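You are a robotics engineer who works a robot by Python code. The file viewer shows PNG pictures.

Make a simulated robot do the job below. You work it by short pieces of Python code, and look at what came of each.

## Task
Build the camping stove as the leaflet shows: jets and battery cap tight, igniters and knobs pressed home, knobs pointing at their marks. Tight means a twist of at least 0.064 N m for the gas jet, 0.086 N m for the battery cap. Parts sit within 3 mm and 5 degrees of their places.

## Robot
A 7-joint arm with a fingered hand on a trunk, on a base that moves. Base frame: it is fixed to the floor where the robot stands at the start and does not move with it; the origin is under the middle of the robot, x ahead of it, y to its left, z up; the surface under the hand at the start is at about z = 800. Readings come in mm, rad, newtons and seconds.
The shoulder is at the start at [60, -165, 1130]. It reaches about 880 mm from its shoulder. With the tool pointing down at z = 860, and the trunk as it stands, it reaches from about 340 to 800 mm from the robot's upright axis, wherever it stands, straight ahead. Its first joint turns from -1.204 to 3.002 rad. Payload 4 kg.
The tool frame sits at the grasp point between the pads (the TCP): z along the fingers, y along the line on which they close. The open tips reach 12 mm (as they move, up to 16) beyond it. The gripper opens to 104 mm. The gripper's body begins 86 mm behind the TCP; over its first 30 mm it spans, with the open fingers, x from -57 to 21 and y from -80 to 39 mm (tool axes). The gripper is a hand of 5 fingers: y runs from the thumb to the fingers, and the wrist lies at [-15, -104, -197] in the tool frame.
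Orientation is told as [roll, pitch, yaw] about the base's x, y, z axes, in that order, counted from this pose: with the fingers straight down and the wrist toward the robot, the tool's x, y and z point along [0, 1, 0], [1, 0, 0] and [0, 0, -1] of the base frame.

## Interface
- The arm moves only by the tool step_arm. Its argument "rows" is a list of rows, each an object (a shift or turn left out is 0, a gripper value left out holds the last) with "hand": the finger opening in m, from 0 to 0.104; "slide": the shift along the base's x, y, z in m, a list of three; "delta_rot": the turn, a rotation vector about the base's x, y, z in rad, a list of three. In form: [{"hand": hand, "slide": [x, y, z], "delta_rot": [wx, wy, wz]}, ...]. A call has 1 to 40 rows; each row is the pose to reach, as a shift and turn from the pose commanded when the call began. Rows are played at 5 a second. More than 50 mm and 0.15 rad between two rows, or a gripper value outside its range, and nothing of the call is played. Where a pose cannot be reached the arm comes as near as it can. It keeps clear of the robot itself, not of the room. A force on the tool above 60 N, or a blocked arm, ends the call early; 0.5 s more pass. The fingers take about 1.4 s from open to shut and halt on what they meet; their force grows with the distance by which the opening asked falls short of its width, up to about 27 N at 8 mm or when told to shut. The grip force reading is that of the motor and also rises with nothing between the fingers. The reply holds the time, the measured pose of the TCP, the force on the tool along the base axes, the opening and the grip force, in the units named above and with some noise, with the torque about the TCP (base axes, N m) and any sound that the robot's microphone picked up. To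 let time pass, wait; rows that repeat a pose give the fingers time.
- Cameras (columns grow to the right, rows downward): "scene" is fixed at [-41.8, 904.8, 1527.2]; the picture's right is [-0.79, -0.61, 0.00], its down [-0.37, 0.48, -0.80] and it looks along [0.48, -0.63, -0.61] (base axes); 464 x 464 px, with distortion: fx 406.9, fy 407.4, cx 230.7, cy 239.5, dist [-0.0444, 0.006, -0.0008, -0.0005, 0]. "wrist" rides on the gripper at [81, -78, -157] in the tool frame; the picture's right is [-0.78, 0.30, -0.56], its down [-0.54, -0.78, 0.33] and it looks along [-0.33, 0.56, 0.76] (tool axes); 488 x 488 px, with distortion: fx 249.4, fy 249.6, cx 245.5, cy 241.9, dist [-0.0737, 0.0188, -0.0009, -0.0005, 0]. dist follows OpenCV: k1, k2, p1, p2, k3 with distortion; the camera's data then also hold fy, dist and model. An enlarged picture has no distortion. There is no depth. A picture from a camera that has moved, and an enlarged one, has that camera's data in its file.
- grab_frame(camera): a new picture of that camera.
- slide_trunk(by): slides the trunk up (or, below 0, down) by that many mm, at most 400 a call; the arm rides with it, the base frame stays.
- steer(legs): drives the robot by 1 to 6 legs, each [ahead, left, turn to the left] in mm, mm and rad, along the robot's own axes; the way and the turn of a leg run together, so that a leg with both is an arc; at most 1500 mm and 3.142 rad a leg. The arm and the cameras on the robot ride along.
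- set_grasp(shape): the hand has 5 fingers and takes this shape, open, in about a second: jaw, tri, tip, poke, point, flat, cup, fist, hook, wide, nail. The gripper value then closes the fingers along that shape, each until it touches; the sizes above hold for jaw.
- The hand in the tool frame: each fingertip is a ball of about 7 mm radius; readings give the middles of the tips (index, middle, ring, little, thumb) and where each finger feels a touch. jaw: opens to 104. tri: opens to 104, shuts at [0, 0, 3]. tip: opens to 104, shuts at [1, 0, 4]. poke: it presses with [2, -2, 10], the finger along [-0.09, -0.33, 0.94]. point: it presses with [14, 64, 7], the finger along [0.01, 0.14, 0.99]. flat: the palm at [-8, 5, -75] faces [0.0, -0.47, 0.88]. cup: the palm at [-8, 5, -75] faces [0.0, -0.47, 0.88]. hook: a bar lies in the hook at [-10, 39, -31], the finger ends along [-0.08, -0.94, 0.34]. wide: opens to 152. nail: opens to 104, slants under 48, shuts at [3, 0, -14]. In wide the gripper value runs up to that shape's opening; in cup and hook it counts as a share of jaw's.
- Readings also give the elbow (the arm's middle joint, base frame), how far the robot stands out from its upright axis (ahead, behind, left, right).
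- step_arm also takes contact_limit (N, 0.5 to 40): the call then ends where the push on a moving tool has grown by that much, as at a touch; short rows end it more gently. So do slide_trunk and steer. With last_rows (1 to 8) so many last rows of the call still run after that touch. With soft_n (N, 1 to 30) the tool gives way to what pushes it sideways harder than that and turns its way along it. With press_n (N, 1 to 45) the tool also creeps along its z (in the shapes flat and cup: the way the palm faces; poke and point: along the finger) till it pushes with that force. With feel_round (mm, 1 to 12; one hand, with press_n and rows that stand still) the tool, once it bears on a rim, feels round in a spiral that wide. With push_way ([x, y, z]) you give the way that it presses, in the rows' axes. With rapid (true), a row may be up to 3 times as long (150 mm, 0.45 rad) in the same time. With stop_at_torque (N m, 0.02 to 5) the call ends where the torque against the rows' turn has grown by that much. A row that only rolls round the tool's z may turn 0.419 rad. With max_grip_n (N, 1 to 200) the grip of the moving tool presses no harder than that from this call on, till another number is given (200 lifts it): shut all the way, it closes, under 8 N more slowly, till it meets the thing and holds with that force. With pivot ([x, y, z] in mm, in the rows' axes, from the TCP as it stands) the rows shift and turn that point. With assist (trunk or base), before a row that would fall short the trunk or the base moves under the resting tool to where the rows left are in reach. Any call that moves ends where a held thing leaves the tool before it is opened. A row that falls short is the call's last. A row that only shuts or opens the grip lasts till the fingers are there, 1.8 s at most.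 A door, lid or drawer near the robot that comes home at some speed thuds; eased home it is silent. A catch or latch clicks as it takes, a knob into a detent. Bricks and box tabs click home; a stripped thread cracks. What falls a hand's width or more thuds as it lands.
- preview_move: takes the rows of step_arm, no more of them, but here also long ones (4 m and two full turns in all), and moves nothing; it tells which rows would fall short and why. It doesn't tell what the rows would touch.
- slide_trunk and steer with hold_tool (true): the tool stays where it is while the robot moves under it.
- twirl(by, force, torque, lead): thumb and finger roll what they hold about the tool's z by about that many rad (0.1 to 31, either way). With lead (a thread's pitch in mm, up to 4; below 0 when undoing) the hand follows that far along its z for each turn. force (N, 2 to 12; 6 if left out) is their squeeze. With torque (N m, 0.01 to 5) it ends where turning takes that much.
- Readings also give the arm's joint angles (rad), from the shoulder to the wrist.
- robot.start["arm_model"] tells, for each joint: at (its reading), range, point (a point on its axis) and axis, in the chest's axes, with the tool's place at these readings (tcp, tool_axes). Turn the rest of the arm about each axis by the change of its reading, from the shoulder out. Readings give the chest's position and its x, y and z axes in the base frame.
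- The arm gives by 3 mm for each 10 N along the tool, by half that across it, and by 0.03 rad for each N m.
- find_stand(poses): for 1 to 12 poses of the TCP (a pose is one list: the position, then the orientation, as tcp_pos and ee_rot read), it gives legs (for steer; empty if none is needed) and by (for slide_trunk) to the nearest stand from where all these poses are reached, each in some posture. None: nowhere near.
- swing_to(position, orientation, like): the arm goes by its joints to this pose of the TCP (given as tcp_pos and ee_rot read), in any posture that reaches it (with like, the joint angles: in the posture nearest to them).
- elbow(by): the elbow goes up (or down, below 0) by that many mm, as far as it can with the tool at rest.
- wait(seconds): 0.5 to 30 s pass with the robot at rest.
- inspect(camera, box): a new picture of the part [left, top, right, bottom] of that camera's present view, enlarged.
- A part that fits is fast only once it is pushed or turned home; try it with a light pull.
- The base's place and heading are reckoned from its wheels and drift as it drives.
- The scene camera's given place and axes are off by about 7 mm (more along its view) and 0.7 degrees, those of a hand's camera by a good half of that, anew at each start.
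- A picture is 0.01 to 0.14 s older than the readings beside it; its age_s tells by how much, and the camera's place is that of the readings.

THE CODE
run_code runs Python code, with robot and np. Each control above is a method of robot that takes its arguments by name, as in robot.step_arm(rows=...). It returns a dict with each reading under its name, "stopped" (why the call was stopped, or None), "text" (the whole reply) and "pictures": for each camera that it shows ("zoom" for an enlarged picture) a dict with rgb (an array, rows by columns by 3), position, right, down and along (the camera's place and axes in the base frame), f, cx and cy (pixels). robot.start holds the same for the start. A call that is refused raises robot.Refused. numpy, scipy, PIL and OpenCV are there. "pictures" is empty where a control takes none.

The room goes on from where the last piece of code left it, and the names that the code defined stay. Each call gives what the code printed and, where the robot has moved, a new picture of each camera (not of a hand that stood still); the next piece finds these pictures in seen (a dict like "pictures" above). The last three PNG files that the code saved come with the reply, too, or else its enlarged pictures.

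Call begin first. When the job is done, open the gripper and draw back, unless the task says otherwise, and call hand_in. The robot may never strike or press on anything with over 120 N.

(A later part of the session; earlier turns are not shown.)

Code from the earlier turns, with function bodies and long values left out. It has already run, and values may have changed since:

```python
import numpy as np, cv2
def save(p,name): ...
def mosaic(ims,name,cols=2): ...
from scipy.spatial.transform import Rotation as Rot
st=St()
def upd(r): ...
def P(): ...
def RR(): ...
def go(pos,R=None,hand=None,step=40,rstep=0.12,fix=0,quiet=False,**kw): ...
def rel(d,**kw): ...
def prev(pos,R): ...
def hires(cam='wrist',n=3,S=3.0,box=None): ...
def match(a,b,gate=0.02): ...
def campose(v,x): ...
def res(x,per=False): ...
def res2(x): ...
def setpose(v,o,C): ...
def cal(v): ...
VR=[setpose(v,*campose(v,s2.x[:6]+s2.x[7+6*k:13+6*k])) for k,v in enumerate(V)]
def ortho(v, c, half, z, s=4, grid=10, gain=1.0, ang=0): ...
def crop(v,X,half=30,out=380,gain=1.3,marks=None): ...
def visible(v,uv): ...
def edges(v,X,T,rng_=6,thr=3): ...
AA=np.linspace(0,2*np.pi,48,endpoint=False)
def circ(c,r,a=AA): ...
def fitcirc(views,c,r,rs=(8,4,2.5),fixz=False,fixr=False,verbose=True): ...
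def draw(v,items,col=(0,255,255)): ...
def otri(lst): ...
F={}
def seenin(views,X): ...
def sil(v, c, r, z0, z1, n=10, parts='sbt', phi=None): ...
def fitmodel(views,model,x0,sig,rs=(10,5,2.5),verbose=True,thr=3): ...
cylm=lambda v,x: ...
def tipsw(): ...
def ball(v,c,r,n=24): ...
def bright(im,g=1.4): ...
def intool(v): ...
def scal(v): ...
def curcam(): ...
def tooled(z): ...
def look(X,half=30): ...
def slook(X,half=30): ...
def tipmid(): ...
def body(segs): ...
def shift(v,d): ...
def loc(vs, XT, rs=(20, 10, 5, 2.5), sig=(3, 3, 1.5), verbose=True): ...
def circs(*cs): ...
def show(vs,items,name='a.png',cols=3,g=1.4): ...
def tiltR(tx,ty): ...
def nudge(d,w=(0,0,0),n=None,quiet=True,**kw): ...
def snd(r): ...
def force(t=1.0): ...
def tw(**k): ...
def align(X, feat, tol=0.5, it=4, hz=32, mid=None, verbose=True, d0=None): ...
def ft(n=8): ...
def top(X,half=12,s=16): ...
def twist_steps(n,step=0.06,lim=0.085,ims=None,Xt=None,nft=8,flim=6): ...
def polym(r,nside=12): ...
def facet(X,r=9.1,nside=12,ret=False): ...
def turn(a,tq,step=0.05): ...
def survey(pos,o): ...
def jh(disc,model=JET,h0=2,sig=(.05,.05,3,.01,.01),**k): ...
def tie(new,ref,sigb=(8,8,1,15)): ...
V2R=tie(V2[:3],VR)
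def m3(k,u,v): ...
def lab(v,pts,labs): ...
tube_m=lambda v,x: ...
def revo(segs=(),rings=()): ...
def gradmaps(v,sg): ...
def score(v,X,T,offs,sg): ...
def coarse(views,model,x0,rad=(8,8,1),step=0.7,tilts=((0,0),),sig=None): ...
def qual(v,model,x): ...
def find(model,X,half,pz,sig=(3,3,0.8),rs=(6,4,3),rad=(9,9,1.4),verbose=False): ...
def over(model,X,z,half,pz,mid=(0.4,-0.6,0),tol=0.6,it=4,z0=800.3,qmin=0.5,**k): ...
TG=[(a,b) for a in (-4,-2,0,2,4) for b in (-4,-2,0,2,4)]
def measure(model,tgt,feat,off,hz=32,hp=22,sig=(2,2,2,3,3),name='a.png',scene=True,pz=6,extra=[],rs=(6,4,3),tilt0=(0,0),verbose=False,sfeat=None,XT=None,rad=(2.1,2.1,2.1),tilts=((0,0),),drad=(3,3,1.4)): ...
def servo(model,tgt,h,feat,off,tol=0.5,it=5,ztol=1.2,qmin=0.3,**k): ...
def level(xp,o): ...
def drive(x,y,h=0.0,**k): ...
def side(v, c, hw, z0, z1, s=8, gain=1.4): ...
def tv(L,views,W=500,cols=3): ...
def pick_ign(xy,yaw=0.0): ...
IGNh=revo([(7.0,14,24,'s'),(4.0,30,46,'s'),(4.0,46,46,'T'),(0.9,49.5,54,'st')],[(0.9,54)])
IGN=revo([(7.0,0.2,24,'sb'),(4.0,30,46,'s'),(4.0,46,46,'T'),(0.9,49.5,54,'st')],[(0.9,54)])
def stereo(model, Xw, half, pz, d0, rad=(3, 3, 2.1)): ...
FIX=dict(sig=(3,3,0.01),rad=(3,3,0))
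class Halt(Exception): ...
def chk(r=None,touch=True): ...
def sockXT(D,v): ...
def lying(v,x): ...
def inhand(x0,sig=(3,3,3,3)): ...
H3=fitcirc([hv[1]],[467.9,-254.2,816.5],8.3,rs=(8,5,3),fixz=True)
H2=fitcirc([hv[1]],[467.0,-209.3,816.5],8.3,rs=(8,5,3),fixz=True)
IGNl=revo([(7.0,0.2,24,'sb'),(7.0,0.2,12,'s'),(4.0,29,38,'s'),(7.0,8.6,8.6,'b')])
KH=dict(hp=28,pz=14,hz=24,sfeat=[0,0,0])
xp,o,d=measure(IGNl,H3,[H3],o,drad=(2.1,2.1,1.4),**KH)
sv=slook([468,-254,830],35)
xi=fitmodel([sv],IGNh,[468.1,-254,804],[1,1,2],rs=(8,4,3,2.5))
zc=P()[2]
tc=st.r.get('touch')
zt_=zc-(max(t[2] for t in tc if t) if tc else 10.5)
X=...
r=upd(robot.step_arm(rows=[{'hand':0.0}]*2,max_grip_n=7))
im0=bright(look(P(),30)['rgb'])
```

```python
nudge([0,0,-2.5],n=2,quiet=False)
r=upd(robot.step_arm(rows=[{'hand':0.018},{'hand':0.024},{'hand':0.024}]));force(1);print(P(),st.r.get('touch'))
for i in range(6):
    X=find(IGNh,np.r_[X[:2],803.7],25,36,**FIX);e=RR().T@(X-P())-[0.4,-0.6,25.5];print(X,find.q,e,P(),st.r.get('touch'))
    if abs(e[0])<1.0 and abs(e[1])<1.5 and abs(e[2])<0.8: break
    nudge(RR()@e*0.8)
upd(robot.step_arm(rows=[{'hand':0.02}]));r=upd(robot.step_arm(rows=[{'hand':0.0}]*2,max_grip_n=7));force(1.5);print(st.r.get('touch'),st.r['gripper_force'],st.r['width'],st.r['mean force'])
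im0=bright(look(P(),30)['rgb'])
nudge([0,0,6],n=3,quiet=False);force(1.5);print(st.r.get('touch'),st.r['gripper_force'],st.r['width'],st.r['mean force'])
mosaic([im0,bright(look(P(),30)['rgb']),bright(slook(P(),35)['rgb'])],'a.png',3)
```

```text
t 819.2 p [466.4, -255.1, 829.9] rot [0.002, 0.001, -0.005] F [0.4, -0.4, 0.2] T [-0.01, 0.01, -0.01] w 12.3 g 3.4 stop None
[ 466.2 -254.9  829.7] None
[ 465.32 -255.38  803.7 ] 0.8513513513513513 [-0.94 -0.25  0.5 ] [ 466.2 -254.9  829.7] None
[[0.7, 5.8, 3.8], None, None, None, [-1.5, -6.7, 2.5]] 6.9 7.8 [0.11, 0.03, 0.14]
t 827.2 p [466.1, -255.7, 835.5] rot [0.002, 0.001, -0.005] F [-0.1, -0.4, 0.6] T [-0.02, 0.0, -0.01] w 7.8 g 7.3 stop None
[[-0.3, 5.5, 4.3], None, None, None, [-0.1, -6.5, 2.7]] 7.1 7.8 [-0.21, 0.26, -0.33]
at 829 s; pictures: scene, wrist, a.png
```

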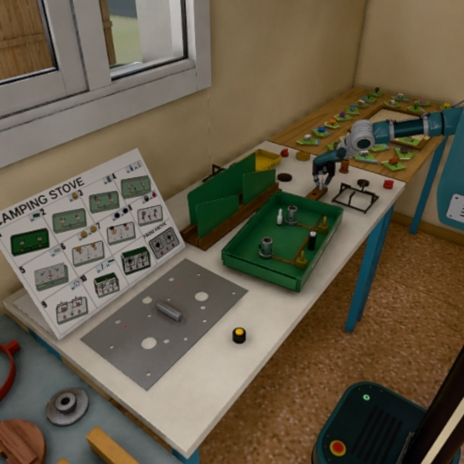

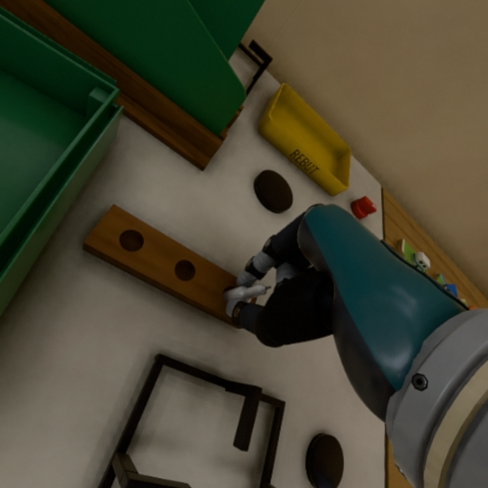

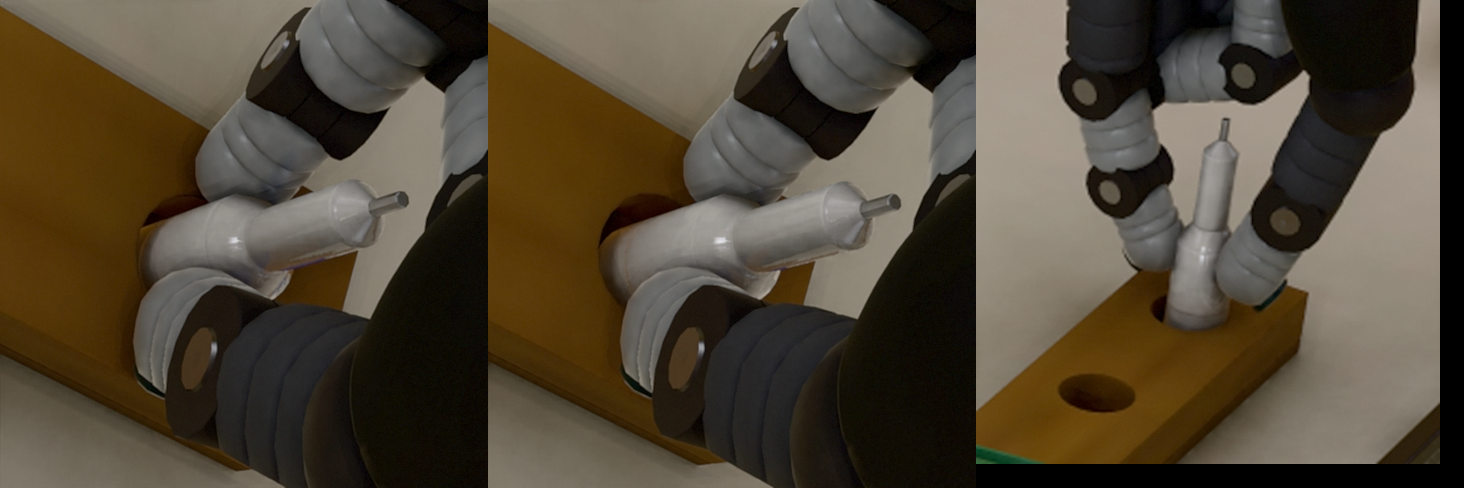

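```python
st.d=np.array([-1.5,-0.5,0.]);print(st.r['fingertips'])
IGNm=revo([(7.0,9,24,'s'),(4.0,30,46,'s'),(4.0,46,46,'T'),(0.9,49.5,54,'st')],[(0.9,54)])
xp,o,d=measure(IGNm,H3,[H2],[-1,-0.5,26],rad=(3,3,3),tilts=[(a,b) for a in (-6,-3,0,3,6) for b in (-6,-3,0,3,6)],drad=(3,3,1.4),hp=32,pz=30,hz=22,sfeat=[0,0,0],sig=(2,2,2,5,5))
ax=RR().T@tiltR(*np.radians(xp[3:]))[:,2];print('axis at tip level',o+ax*(3.5-o[2])/ax[2],(3.5-o[2])/ax[2])
```

```text
[[1.7, 10.7, 4.1], [-9.2, -2.3, -58.6], [-25.8, -3.6, -64.6], [-36.9, -5.7, -71.9], [0.5, -12.7, 2.5]]
  part - target [-1.96 -0.51 -5.97] tilt [ 1.86 -2.8 ] in tool [ 0.56 -0.82 24.92] d [-0.81 -0.54 -0.04] F [-0.24, -0.2, -0.26] q [1.   0.87 0.78]
axis at tip level [-0.44 -0.14  3.5 ] 21.451932563880778
at 829 s; pictures: scene, wrist, a.png
```

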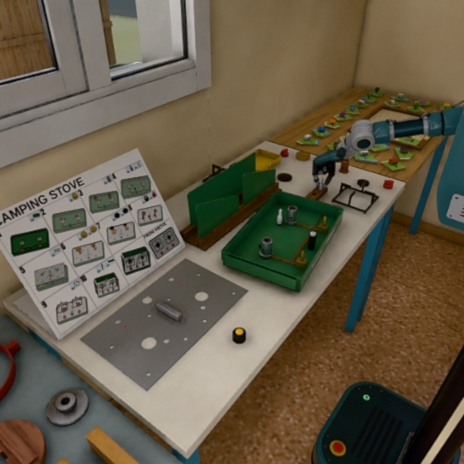

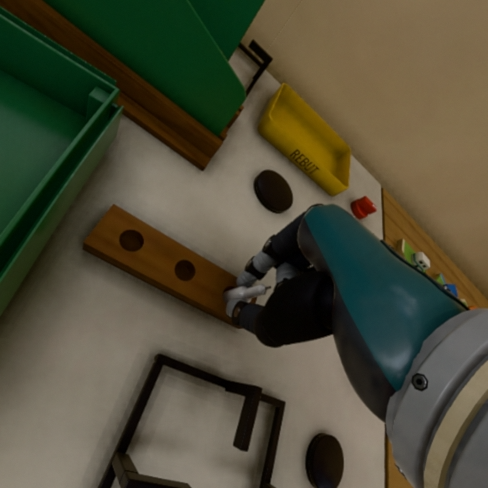

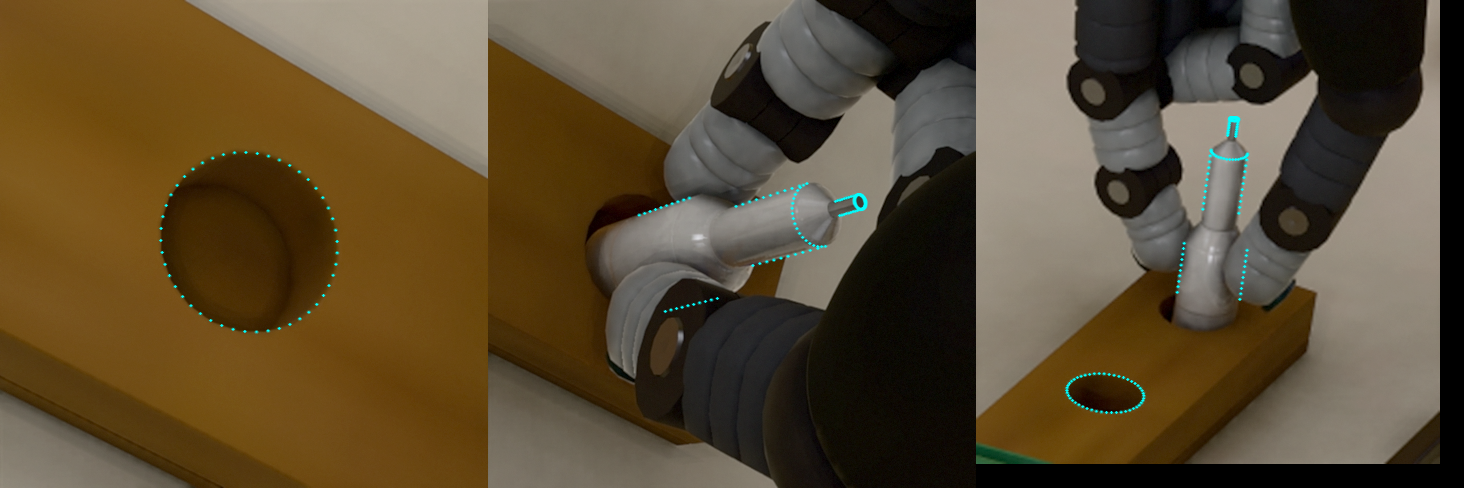

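```python
chk(nudge([0.5,0,14],n=7));chk(rel([0,0,70],step=20,quiet=True))
D=F['sockL']
chk(go([D[0],D[1],922],[0,0,0.95],quiet=True,step=25,rstep=0.08))
chk(go([D[0],D[1],880],[0,0,0.95],fix=1,step=15))
KI=dict(hp=36,pz=26,hz=17,sfeat=[.72,-.3,0])
st.d=np.array([-1,0,-1.])
XS=sockXT(D,curcam())
xp,o,d=measure(IGN,D,None,o,rad=(3,3,3),tilts=TG,drad=(6,6,0),XT=XS,**KI)
```

```text
t 837.8 p [448.6, 131.8, 879.7] rot [-0.003, 0.003, 0.954] F [-0.4, -0.8, 0.0] T [-0.02, 0.01, 0.02] w 7.5 g 7.0 stop None
    ['touch: [[-0.2, 7.1, 3.3], -, -, -, [0.3, -6.9, 4.1]]']
  part - target [ 1.88  0.03 38.53] tilt [0.79 0.78] in tool [-0.64  0.09 25.29] d [-2.72  0.3  -0.52] F [0.1, -0.45, -0.33] q [0.9  0.67 0.88]
at 838 s; pictures: scene, wrist, a.png
```

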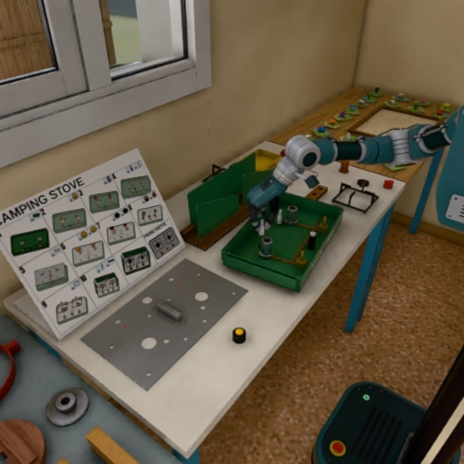

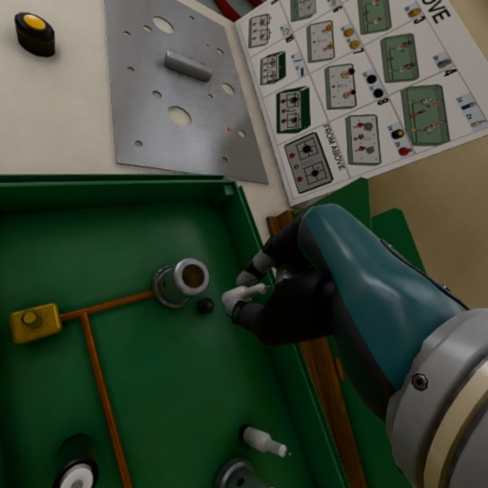

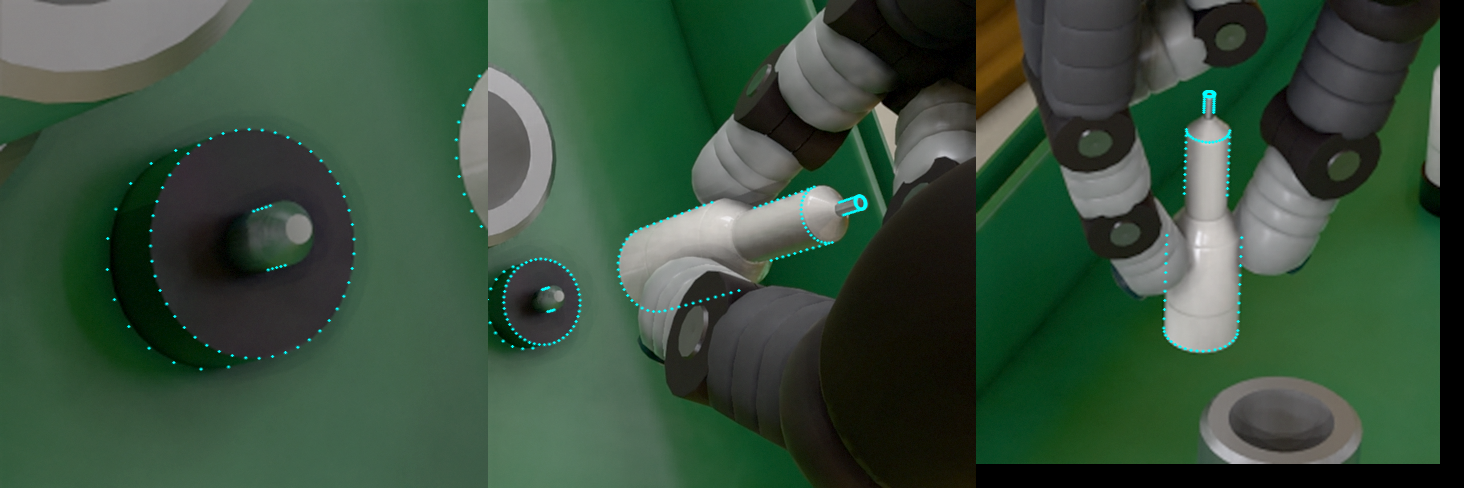

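```python
xp,o=servo(IGN,D,20,None,o,tol=1,drad=(2.1,2.1,0),XT=XS,qmin=0.25,**KI)
xp,o=servo(IGN,D,10.5,None,o,tol=0.7,drad=(2.1,2.1,0),XT=XS,qmin=0.25,**KI)
r=nudge([0,0,-12],n=12,contact_limit=4.5,quiet=False)
xp,o,d=measure(IGN,D,None,o,drad=(2.1,2.1,0),XT=XS,**KI);print(st.r.get('touch'))
```

```text
part - target [ 1.9   0.15 38.56] tilt [1.09 0.67] in tool [-0.61  0.17 25.16] d [-2.72  0.36 -0.41] F [-0.06, 0.06, -0.49] q [0.93 0.89 0.83]
  part - target [ 1.68  0.38 19.12] tilt [1.21 0.81] in tool [-0.69  0.12 25.32] d [-2.36  1.04 -0.83] F [0.18, -0.11, -0.05] q [0.81 0.9  0.67]
  part - target [-0.13 -0.12 19.56] tilt [0.99 0.74] in tool [-0.54  0.05 24.98] d [-2.82  0.67 -0.34] F [-0.03, -0.18, -0.39] q [0.76 0.91 0.79]
  part - target [-0.11 -0.06 19.57] tilt [1.   0.72] in tool [-0.48 -0.   24.85] d [-2.81  0.7  -0.12] F [0.17, 0.57, -0.7] q [0.76 0.9  0.77]
  part - target [ 0.05 -0.18 16.11] tilt [0.25 0.78] in tool [ 0.64 -1.2  22.06] d [-3.28  1.02 -3.17] F [0.17, -0.05, 0.1] q [0.63 0.88 0.43]
  part - target [ 1.02 -0.32 10.67] tilt [0.95 1.07] in tool [-0.96 -0.03 24.71] d [-2.26  0.37 -4.38] F [0.05, 0.05, -0.11] q [0.56 0.9  0.39]
  part - target [-0.5   1.11  4.57] tilt [0.54 1.19] in tool [-2.16  0.96 27.27] d [-1.29  1.14 -2.83] F [-0.14, -0.13, -0.2] q [0.51 0.71 0.85]
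  part - target [ 0.01  0.44 10.83] tilt [1.4  0.88] in tool [-1.02  0.29 25.75] d [-2.42  0.93 -0.68] F [-0.02, -0.04, -0.28] q [0.51 0.9  0.52]
t 848.9 p [448.7, 132.4, 841.2] rot [-0.003, 0.003, 0.954] F [-1.0, 0.2, 0.1] T [-0.01, 0.0, 0.02] w 7.6 g 7.3 stop None
  part - target [ 0.16 -0.16  0.29] tilt [1.03 0.88] in tool [-0.6  -0.1  24.74] d [-1.44  0.95 -0.33] F [-0.34, 0.1, -0.01] q [0.56 0.88 0.81]
[[-0.8, 6.5, 3.9], None, None, None, [0.3, -6.3, 2.9]]
at 849 s; pictures: scene, wrist, a.png
```

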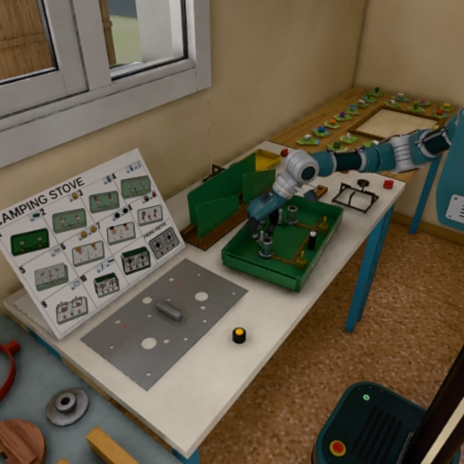

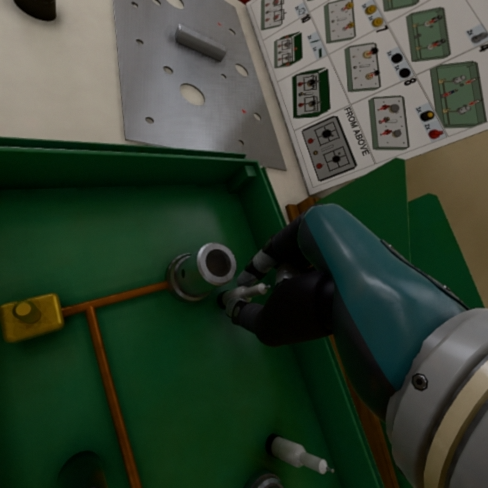

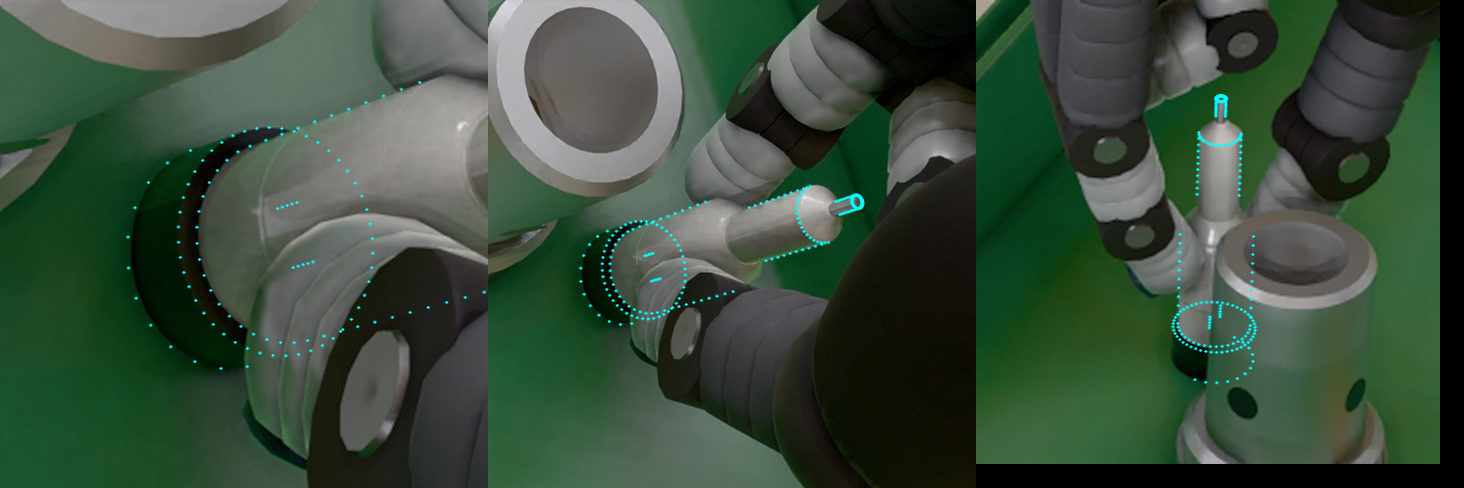

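```python
r=nudge([0,0,-4],n=6,contact_limit=5,quiet=False);print(force())
xp,o,d=measure(IGN,D,None,o,drad=(2.1,2.1,0),XT=XS,**KI);print(st.r.get('touch'))
```

```text
t 851.5 p [447.3, 132.3, 840.8] rot [-0.003, 0.003, 0.954] F [-0.2, -0.5, 0.1] T [-0.01, 0.03, -0.02] w 7.6 g 6.8 stop stopped in row 6: the force on the tool changed by as much as was asked; the commanded pose now lies on the row's line, as far along as the tool got
   SOUND heard snap
[-0.98 -0.05  0.54]
  part - target [-0.54  0.26 -1.18] tilt [0.45 0.18] in tool [-0.98  0.   25.46] d [-1.57  0.2   0.13] F [-0.66, 0.08, 0.64] q [0.34 0.88 0.67]
[[0.1, 6.2, 4.0], None, None, None, [-0.3, -8.2, 3.4]]
at 853 s; pictures: scene, wrist, a.png
```

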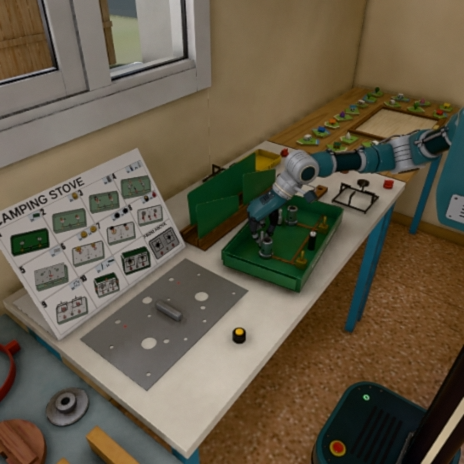

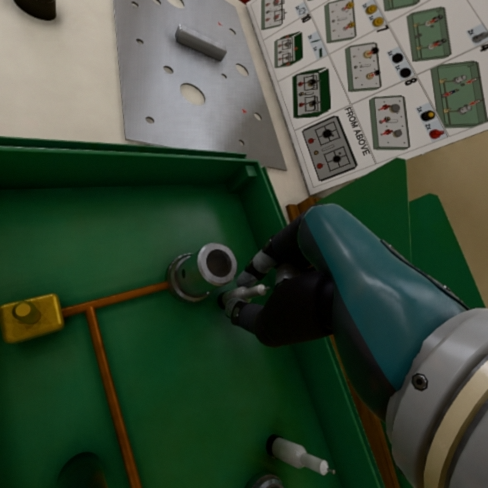

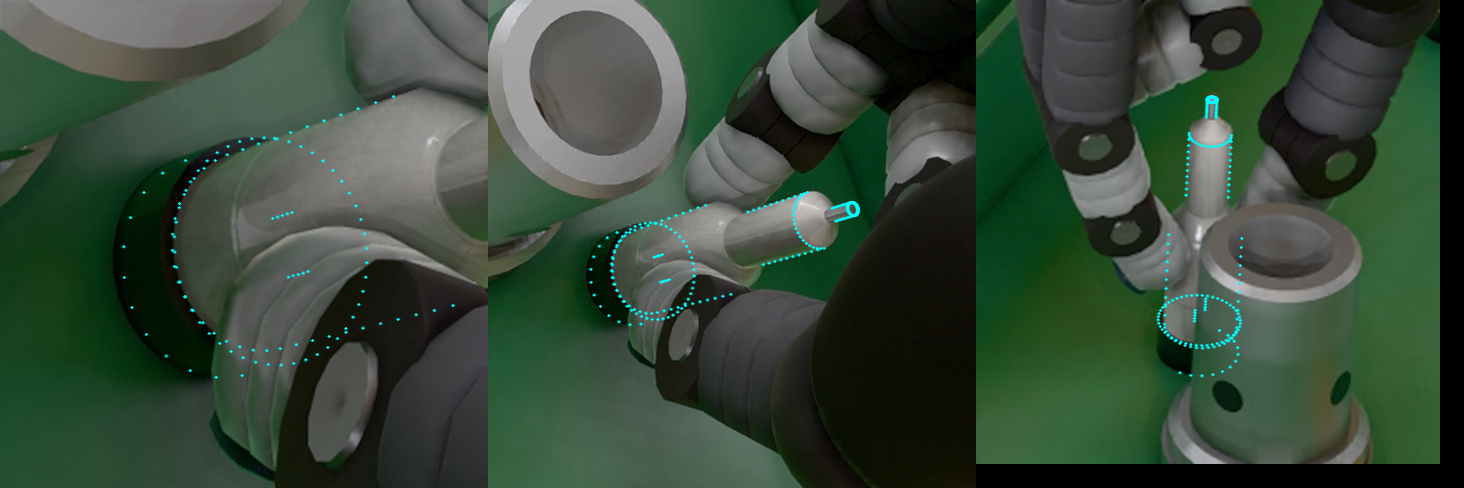

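```python
for i in range(4):
    nudge([0,0,0.8],n=1);f=force(0.6);print(f,P())
    if f[2]<-1.0: break
nudge([0,0,-3],n=3);print(force())
upd(robot.step_arm(rows=[{'hand':0.016},{'hand':0.026}]));nudge([0,0,48],n=8);rel([0,0,70],quiet=True)
sv=shift(slook(D[:3]+[0,0,25],36),[-.72,.3,0]);x=fitmodel([sv],IGN,D[:3],[.05,.05,2],rs=(6,4,3));print(x-D[:3])
show([sv],[IGN(sv,x)[0]],'b.png')
save({'rgb':ortho(V2R[0],[485,465],(130,200),802,s=3.8,grid=20,gain=1.2)},'a.png')
```

```text
[ 0.22  1.03 -1.28] [446.9 131.9 841. ]
[-1.32  1.74  4.07]
[450.36 131.09 815.96] n 150 med 0.22
[ 0.03  0.02 -0.54]
at 862 s; pictures: scene, wrist, b.png, a.png
```

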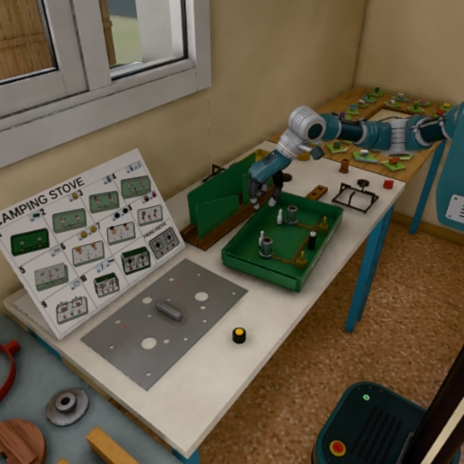

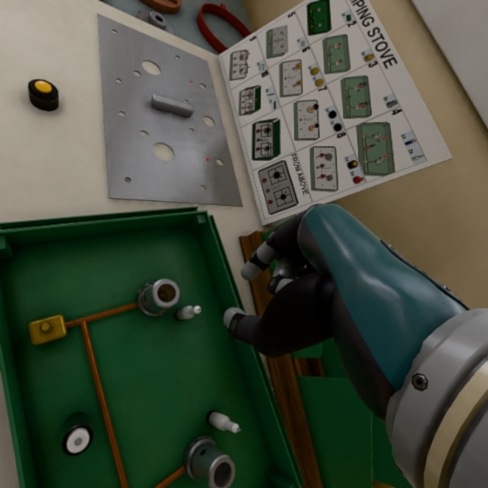

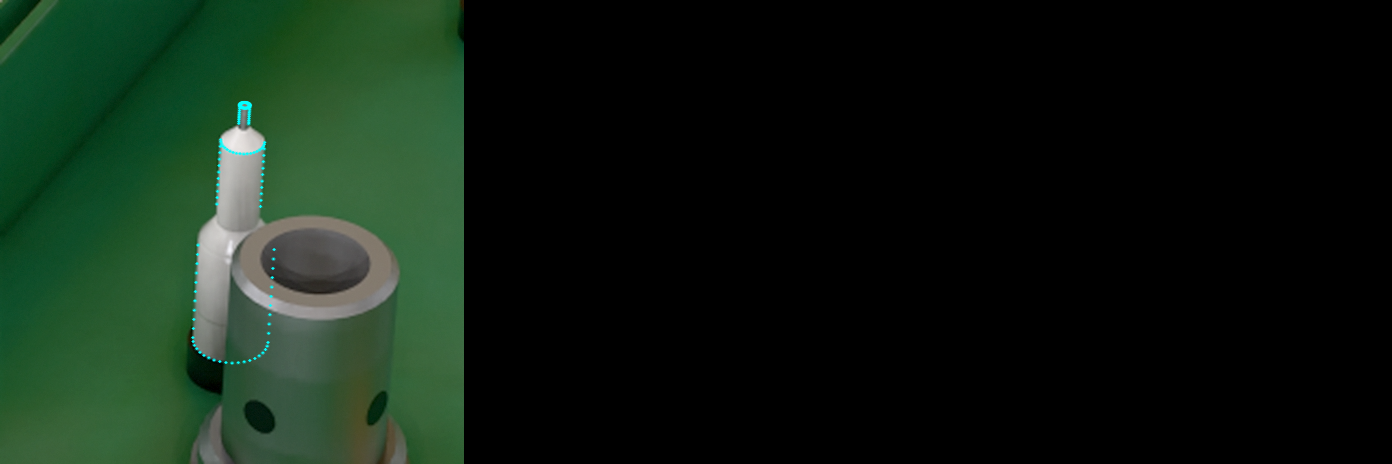

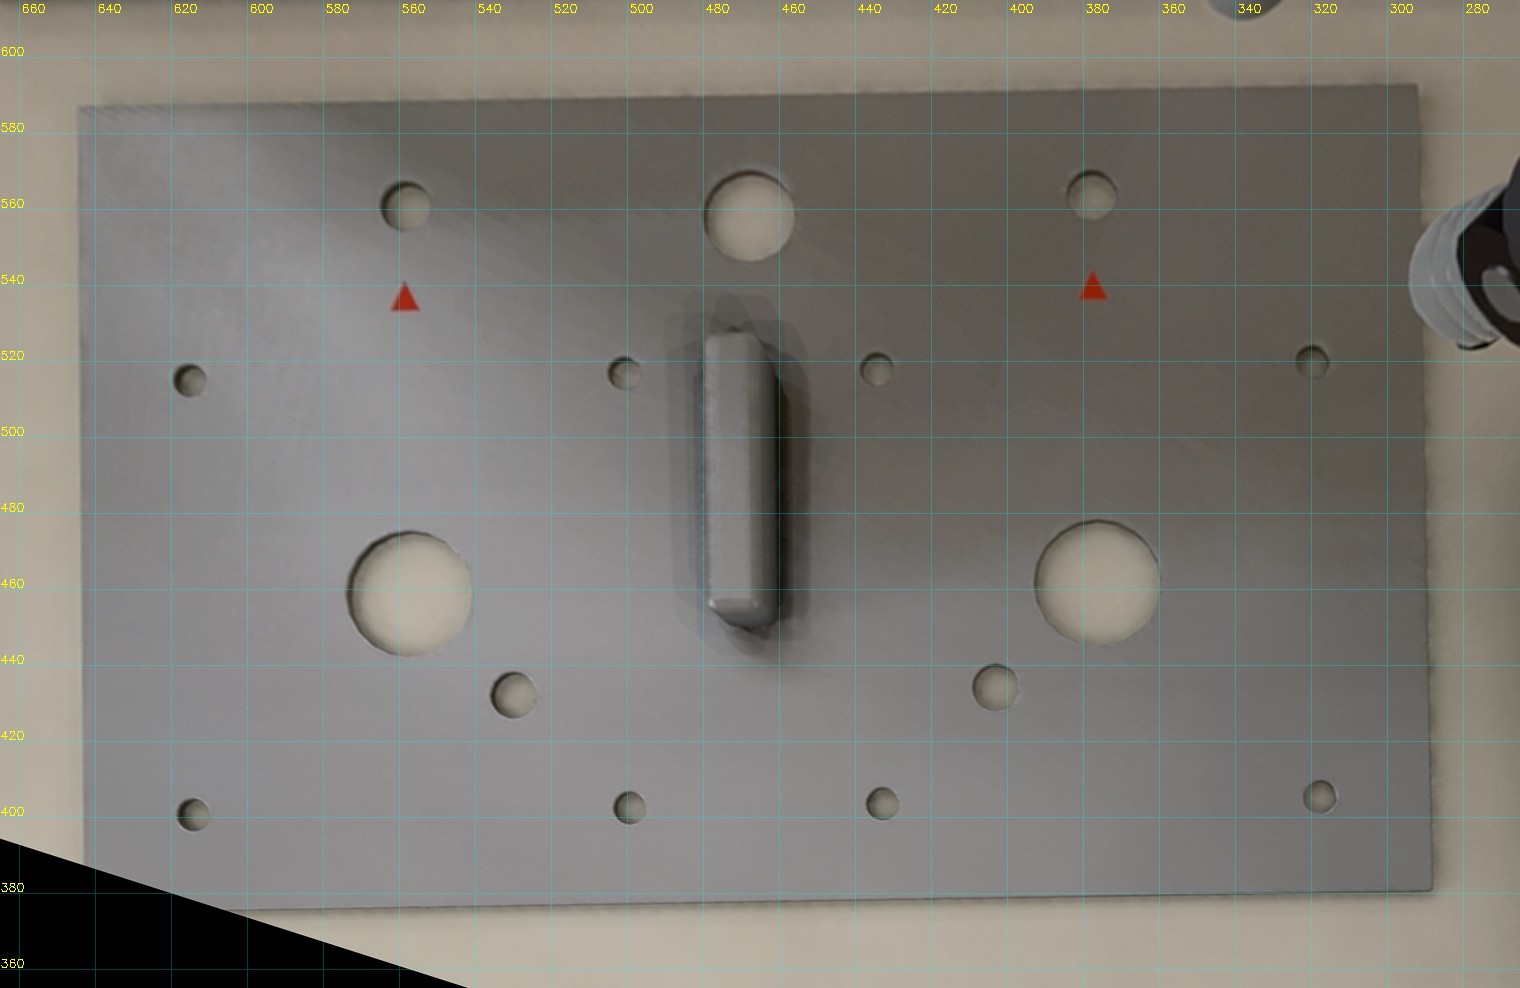

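```python
PV=[V2R[0],V2R[1],V2R[2],VR[2],VR[4],VR[5]]
ph=dict(tR=(459,557,16.5),tL=(461.7,376.4,16.5),iR=(432.3,530,6.2),iL=(434.3,403,6.2),sR=(560.8,558.3,6.7),sL=(563.7,377.8,6.7),b=(558.2,468,12.1),g1=(515,615,4.4),g2=(517,500.7,4.4),g3=(518,434.2,4.4),g4=(520,319.8,4.4),g5=(400.6,614.2,4.4),g6=(402.5,499.3,4.4),g7=(403.6,432.9,4.4),g8=(405.4,317.7,4.4))
PH={}
for n,(x,y,r) in ph.items(): print(n,end=' ');PH[n]=fitcirc(PV,[x,y,802],r,rs=(5,3,2))
ims=[ortho(v,[484,467],(45,25),818,s=9,grid=10,gain=1.1) for v in PV[:3]+[slook([484,467,810],55)]]
mosaic(ims,'a.png',4)
ang=np.arctan2(F['discR'][0]-F['discL'][0],F['discL'][1]-F['discR'][1]);print(np.degrees(ang))
C0=(F['discR'][:2]+F['discL'][:2])/2
def c2w(u,v,z): return np.array([C0[0]+u*np.cos(ang)-v*np.sin(ang),C0[1]+u*np.sin(ang)+v*np.cos(ang),z])
def w2c(X): d=np.array(X)[:2]-C0;return np.array([d[0]*np.cos(ang)+d[1]*np.sin(ang),-d[0]*np.sin(ang)+d[1]*np.cos(ang)])
for n in ('discL','discR','sockL','sockR','stemL','stemR','bore'): print(n,w2c(F[n]))
ims=[]
for (u,v) in ((82,178),(82,-178),(-130,178),(-130,-178)):
    X=c2w(u,v,852);ks=seenin(VR,X);print(ks)
    ks=sorted(ks,key=lambda k:np.linalg.norm(VR[k]['position']-X))[:3]
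    ims+=[ortho(VR[k],X,24,852,s=8,grid=10,gain=1.6,ang=ang) for k in ks]+[ortho(slook(X,35),X,24,852,s=8,grid=10,gain=1.6,ang=ang)]
mosaic(ims,'b.png',4)
```

```text
tR [458.76 556.53 802.92  16.44] n 219 med 0.31
tL [461.71 376.1  802.89  16.42] n 236 med 0.44
iR [432.13 528.94 803.27   6.09] n 217 med 0.32
iL [434.49 402.86 802.09   6.03] n 238 med 0.45
sR [560.92 557.78 802.28   6.54] n 284 med 0.29
sL [563.36 377.71 803.12   6.47] n 190 med 0.25
b [557.94 467.52 802.91  11.9 ] n 260 med 0.26
g1 [514.45 613.88 803.33   4.35] n 188 med 0.28
g2 [516.9  500.12 802.31   4.27] n 282 med 0.29
g3 [517.86 433.9  802.6    4.3 ] n 241 med 0.26
g4 [519.11 319.86 803.76   4.31] n 238 med 0.24
g5 [400.49 612.21 804.49   4.31] n 173 med 0.3
g6 [402.42 498.35 803.77   4.36] n 209 med 0.25
g7 [403.5  432.23 803.42   4.34] n 272 med 0.49
g8 [405.19 317.97 803.97   4.3 ] n 290 med 0.5
8.714332732361834
discL [-0.   89.66]
discR [ -0.   -89.66]
sockL [26.83 62.88]
sockR [ 26.88 -62.68]
stemL [-101.76   89.93]
stemR [-101.75  -89.93]
bore [-97.78  -0.11]
[0, 1, 2, 3, 4, 5]
[0, 2, 4, 6, 7, 8]
[2, 3, 4, 5]
[0, 1, 4, 7, 8]
at 862 s; pictures: a.png, b.png
```

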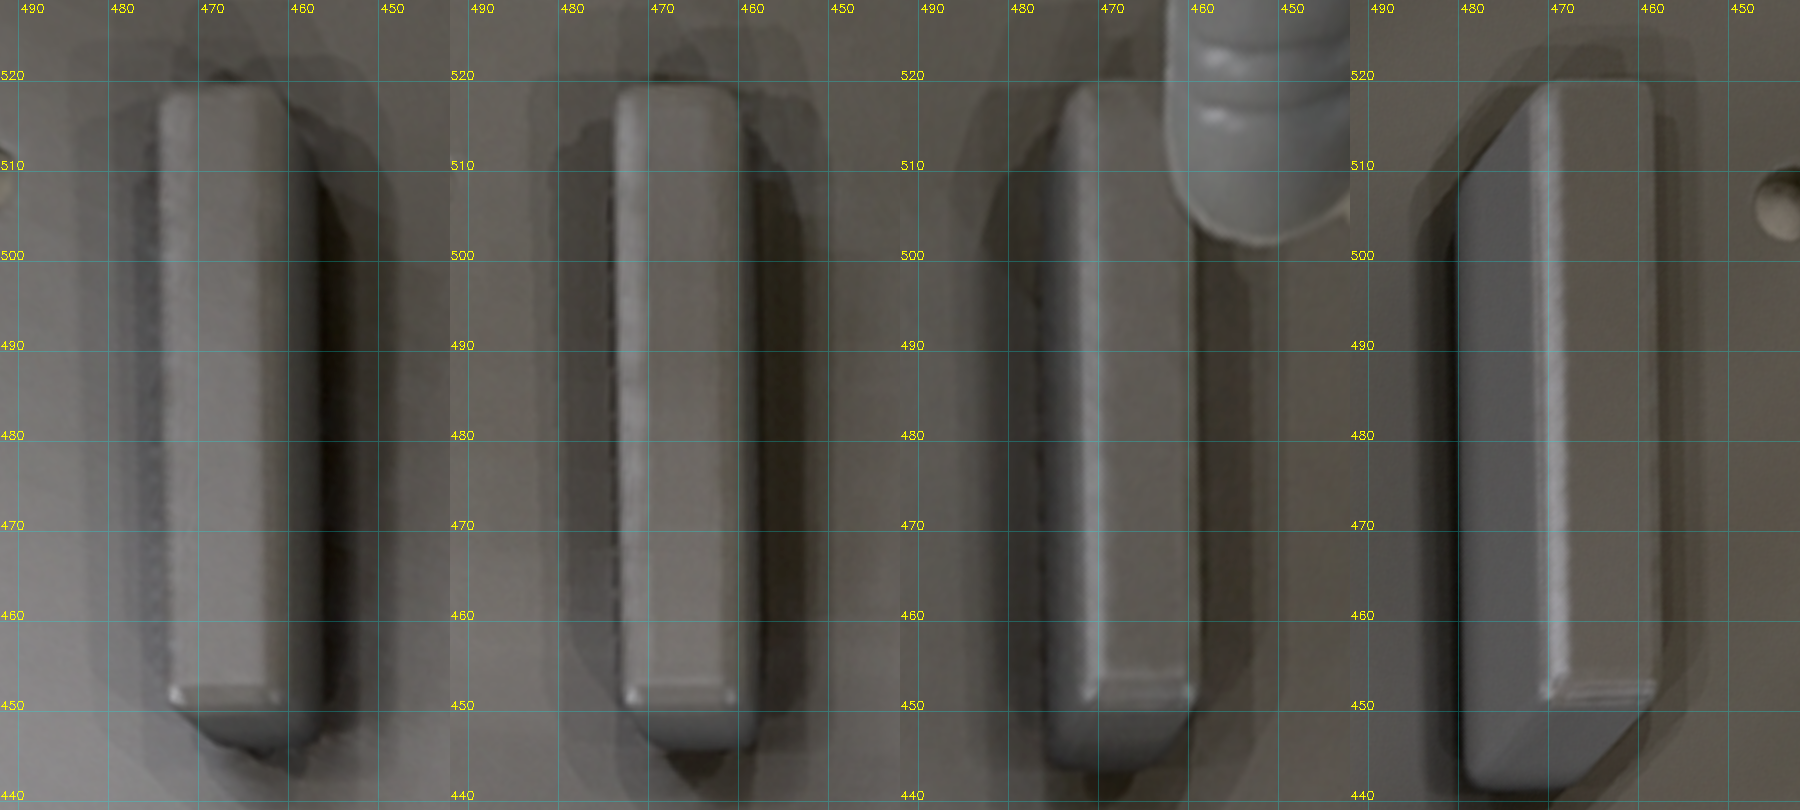

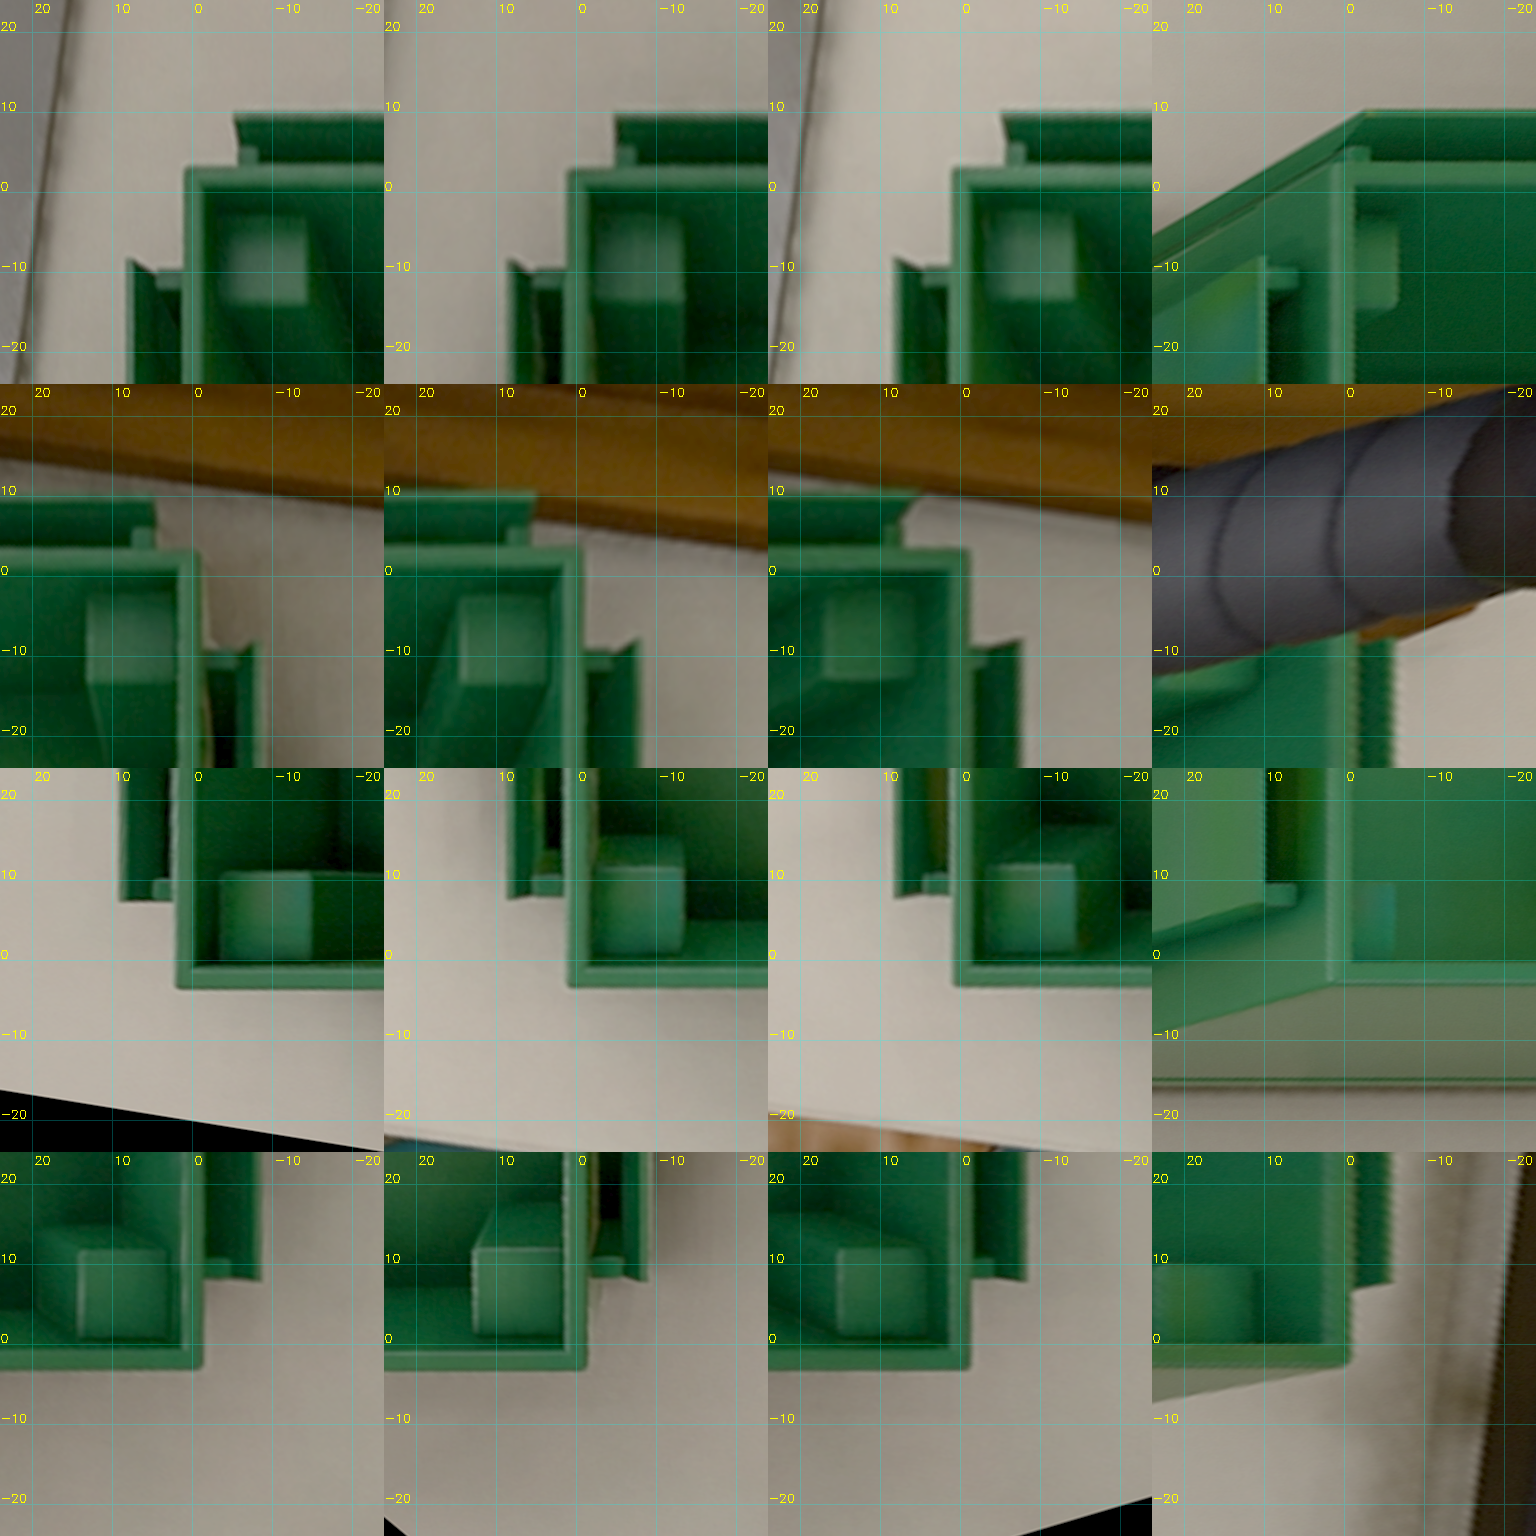

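```python
def seg(A,B,n):
    A=np.array(A,float);B=np.array(B,float);s=np.linspace(0,1,n+2)[1:-1];return A+np.outer(s,B-A),np.tile((B-A)/np.linalg.norm(B-A),(n,1))
def cat(L): return np.vstack([a for a,b in L]),np.vstack([b for a,b in L])
a16=np.linspace(0,2*np.pi,16,endpoint=False)
PLH=[(0,s*90.1,16.42) for s in (1,-1)]+[(27,s*63,6.05) for s in (1,-1)]+[(-102,s*90,6.5) for s in (1,-1)]+[(-97.8,0,11.9)]+[(a*57,s*b,4.3) for a in (1,-1) for s in (1,-1) for b in (33,147)]
PLX=cat([circ([u,v,0],r,AA if r>10 else a16) for u,v,r in PLH]+[seg([82,-176,0],[82,176,0],30),seg([-130,-176,0],[-130,176,0],30),seg([-130,176,0],[82,176,0],20),seg([-130,-176,0],[82,-176,0],20)])
def pose6(x): return Rot.from_euler('xyz',np.radians([x[4],x[5],0])).as_matrix()@Rot.from_rotvec([0,0,np.radians(x[3])]).as_matrix()
def rigid(XT):
    def m(v,x):
        R=pose6(np.r_[x,0,0,0]);return XT[0]@R.T+x[:3],XT[1]@R.T
    return m
PLATE=rigid(PLX)
xpl=fitmodel(PV,PLATE,[460.2,466.3,803,180.93,0,0],[2,2,2,1,.3,.3],rs=(6,4,2))
go([450,131,975],[0,0,1.2],quiet=True)
r=upd(robot.set_grasp(shape='tri'));upd(robot.step_arm(rows=[{'hand':0.036}]))
drive(-90,540)
yawp=np.radians(90.93)
print(prev([485,466.3,880],[0,0,yawp]).split('\n')[0])
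go([485,466.3,940],[0,0,yawp],quiet=True);go([485,466.3,875],[0,0,yawp],fix=1);upd(robot.wait(seconds=0.5))
Hh=tooled(hires())
x=coarse([Hh],PLATE,xpl,(9,9,0),step=1.0,tilts=[(a,) for a in (-1.5,-1,-.5,0,.5,1,1.5)]);x=fitmodel([Hh],PLATE,x,[2,2,2,1,.5,.5],rs=(8,5,3,2));xpo=x
print(st.r['joint angles'],st.r['elbow'])
show([Hh],[PLATE(Hh,x)[0]],cols=1,g=1.1)
```

```text
[459.95 466.07 803.66 180.86  -0.13   0.39] n 2093 med 0.43
base [-82.4, 533.0, -0.002] None [426.0, 556.4, 975.2]
every row is in reach
t 872.0 p [486.2, 465.2, 876.9] rot [0.003, 0.0, 1.591] F [-0.9, -0.4, 0.0] T [-0.01, -0.03, 0.05] w 36.2 g 0.0 stop None
[460.05 461.44 801.82 181.19  -0.08  -0.03] n 275 med 0.23
[0.913, 0.534, -0.963, 1.292, 1.539, -1.292, -1.094] [222.8, 208.8, 1076.5]
at 872 s; pictures: scene, wrist, a.png
```

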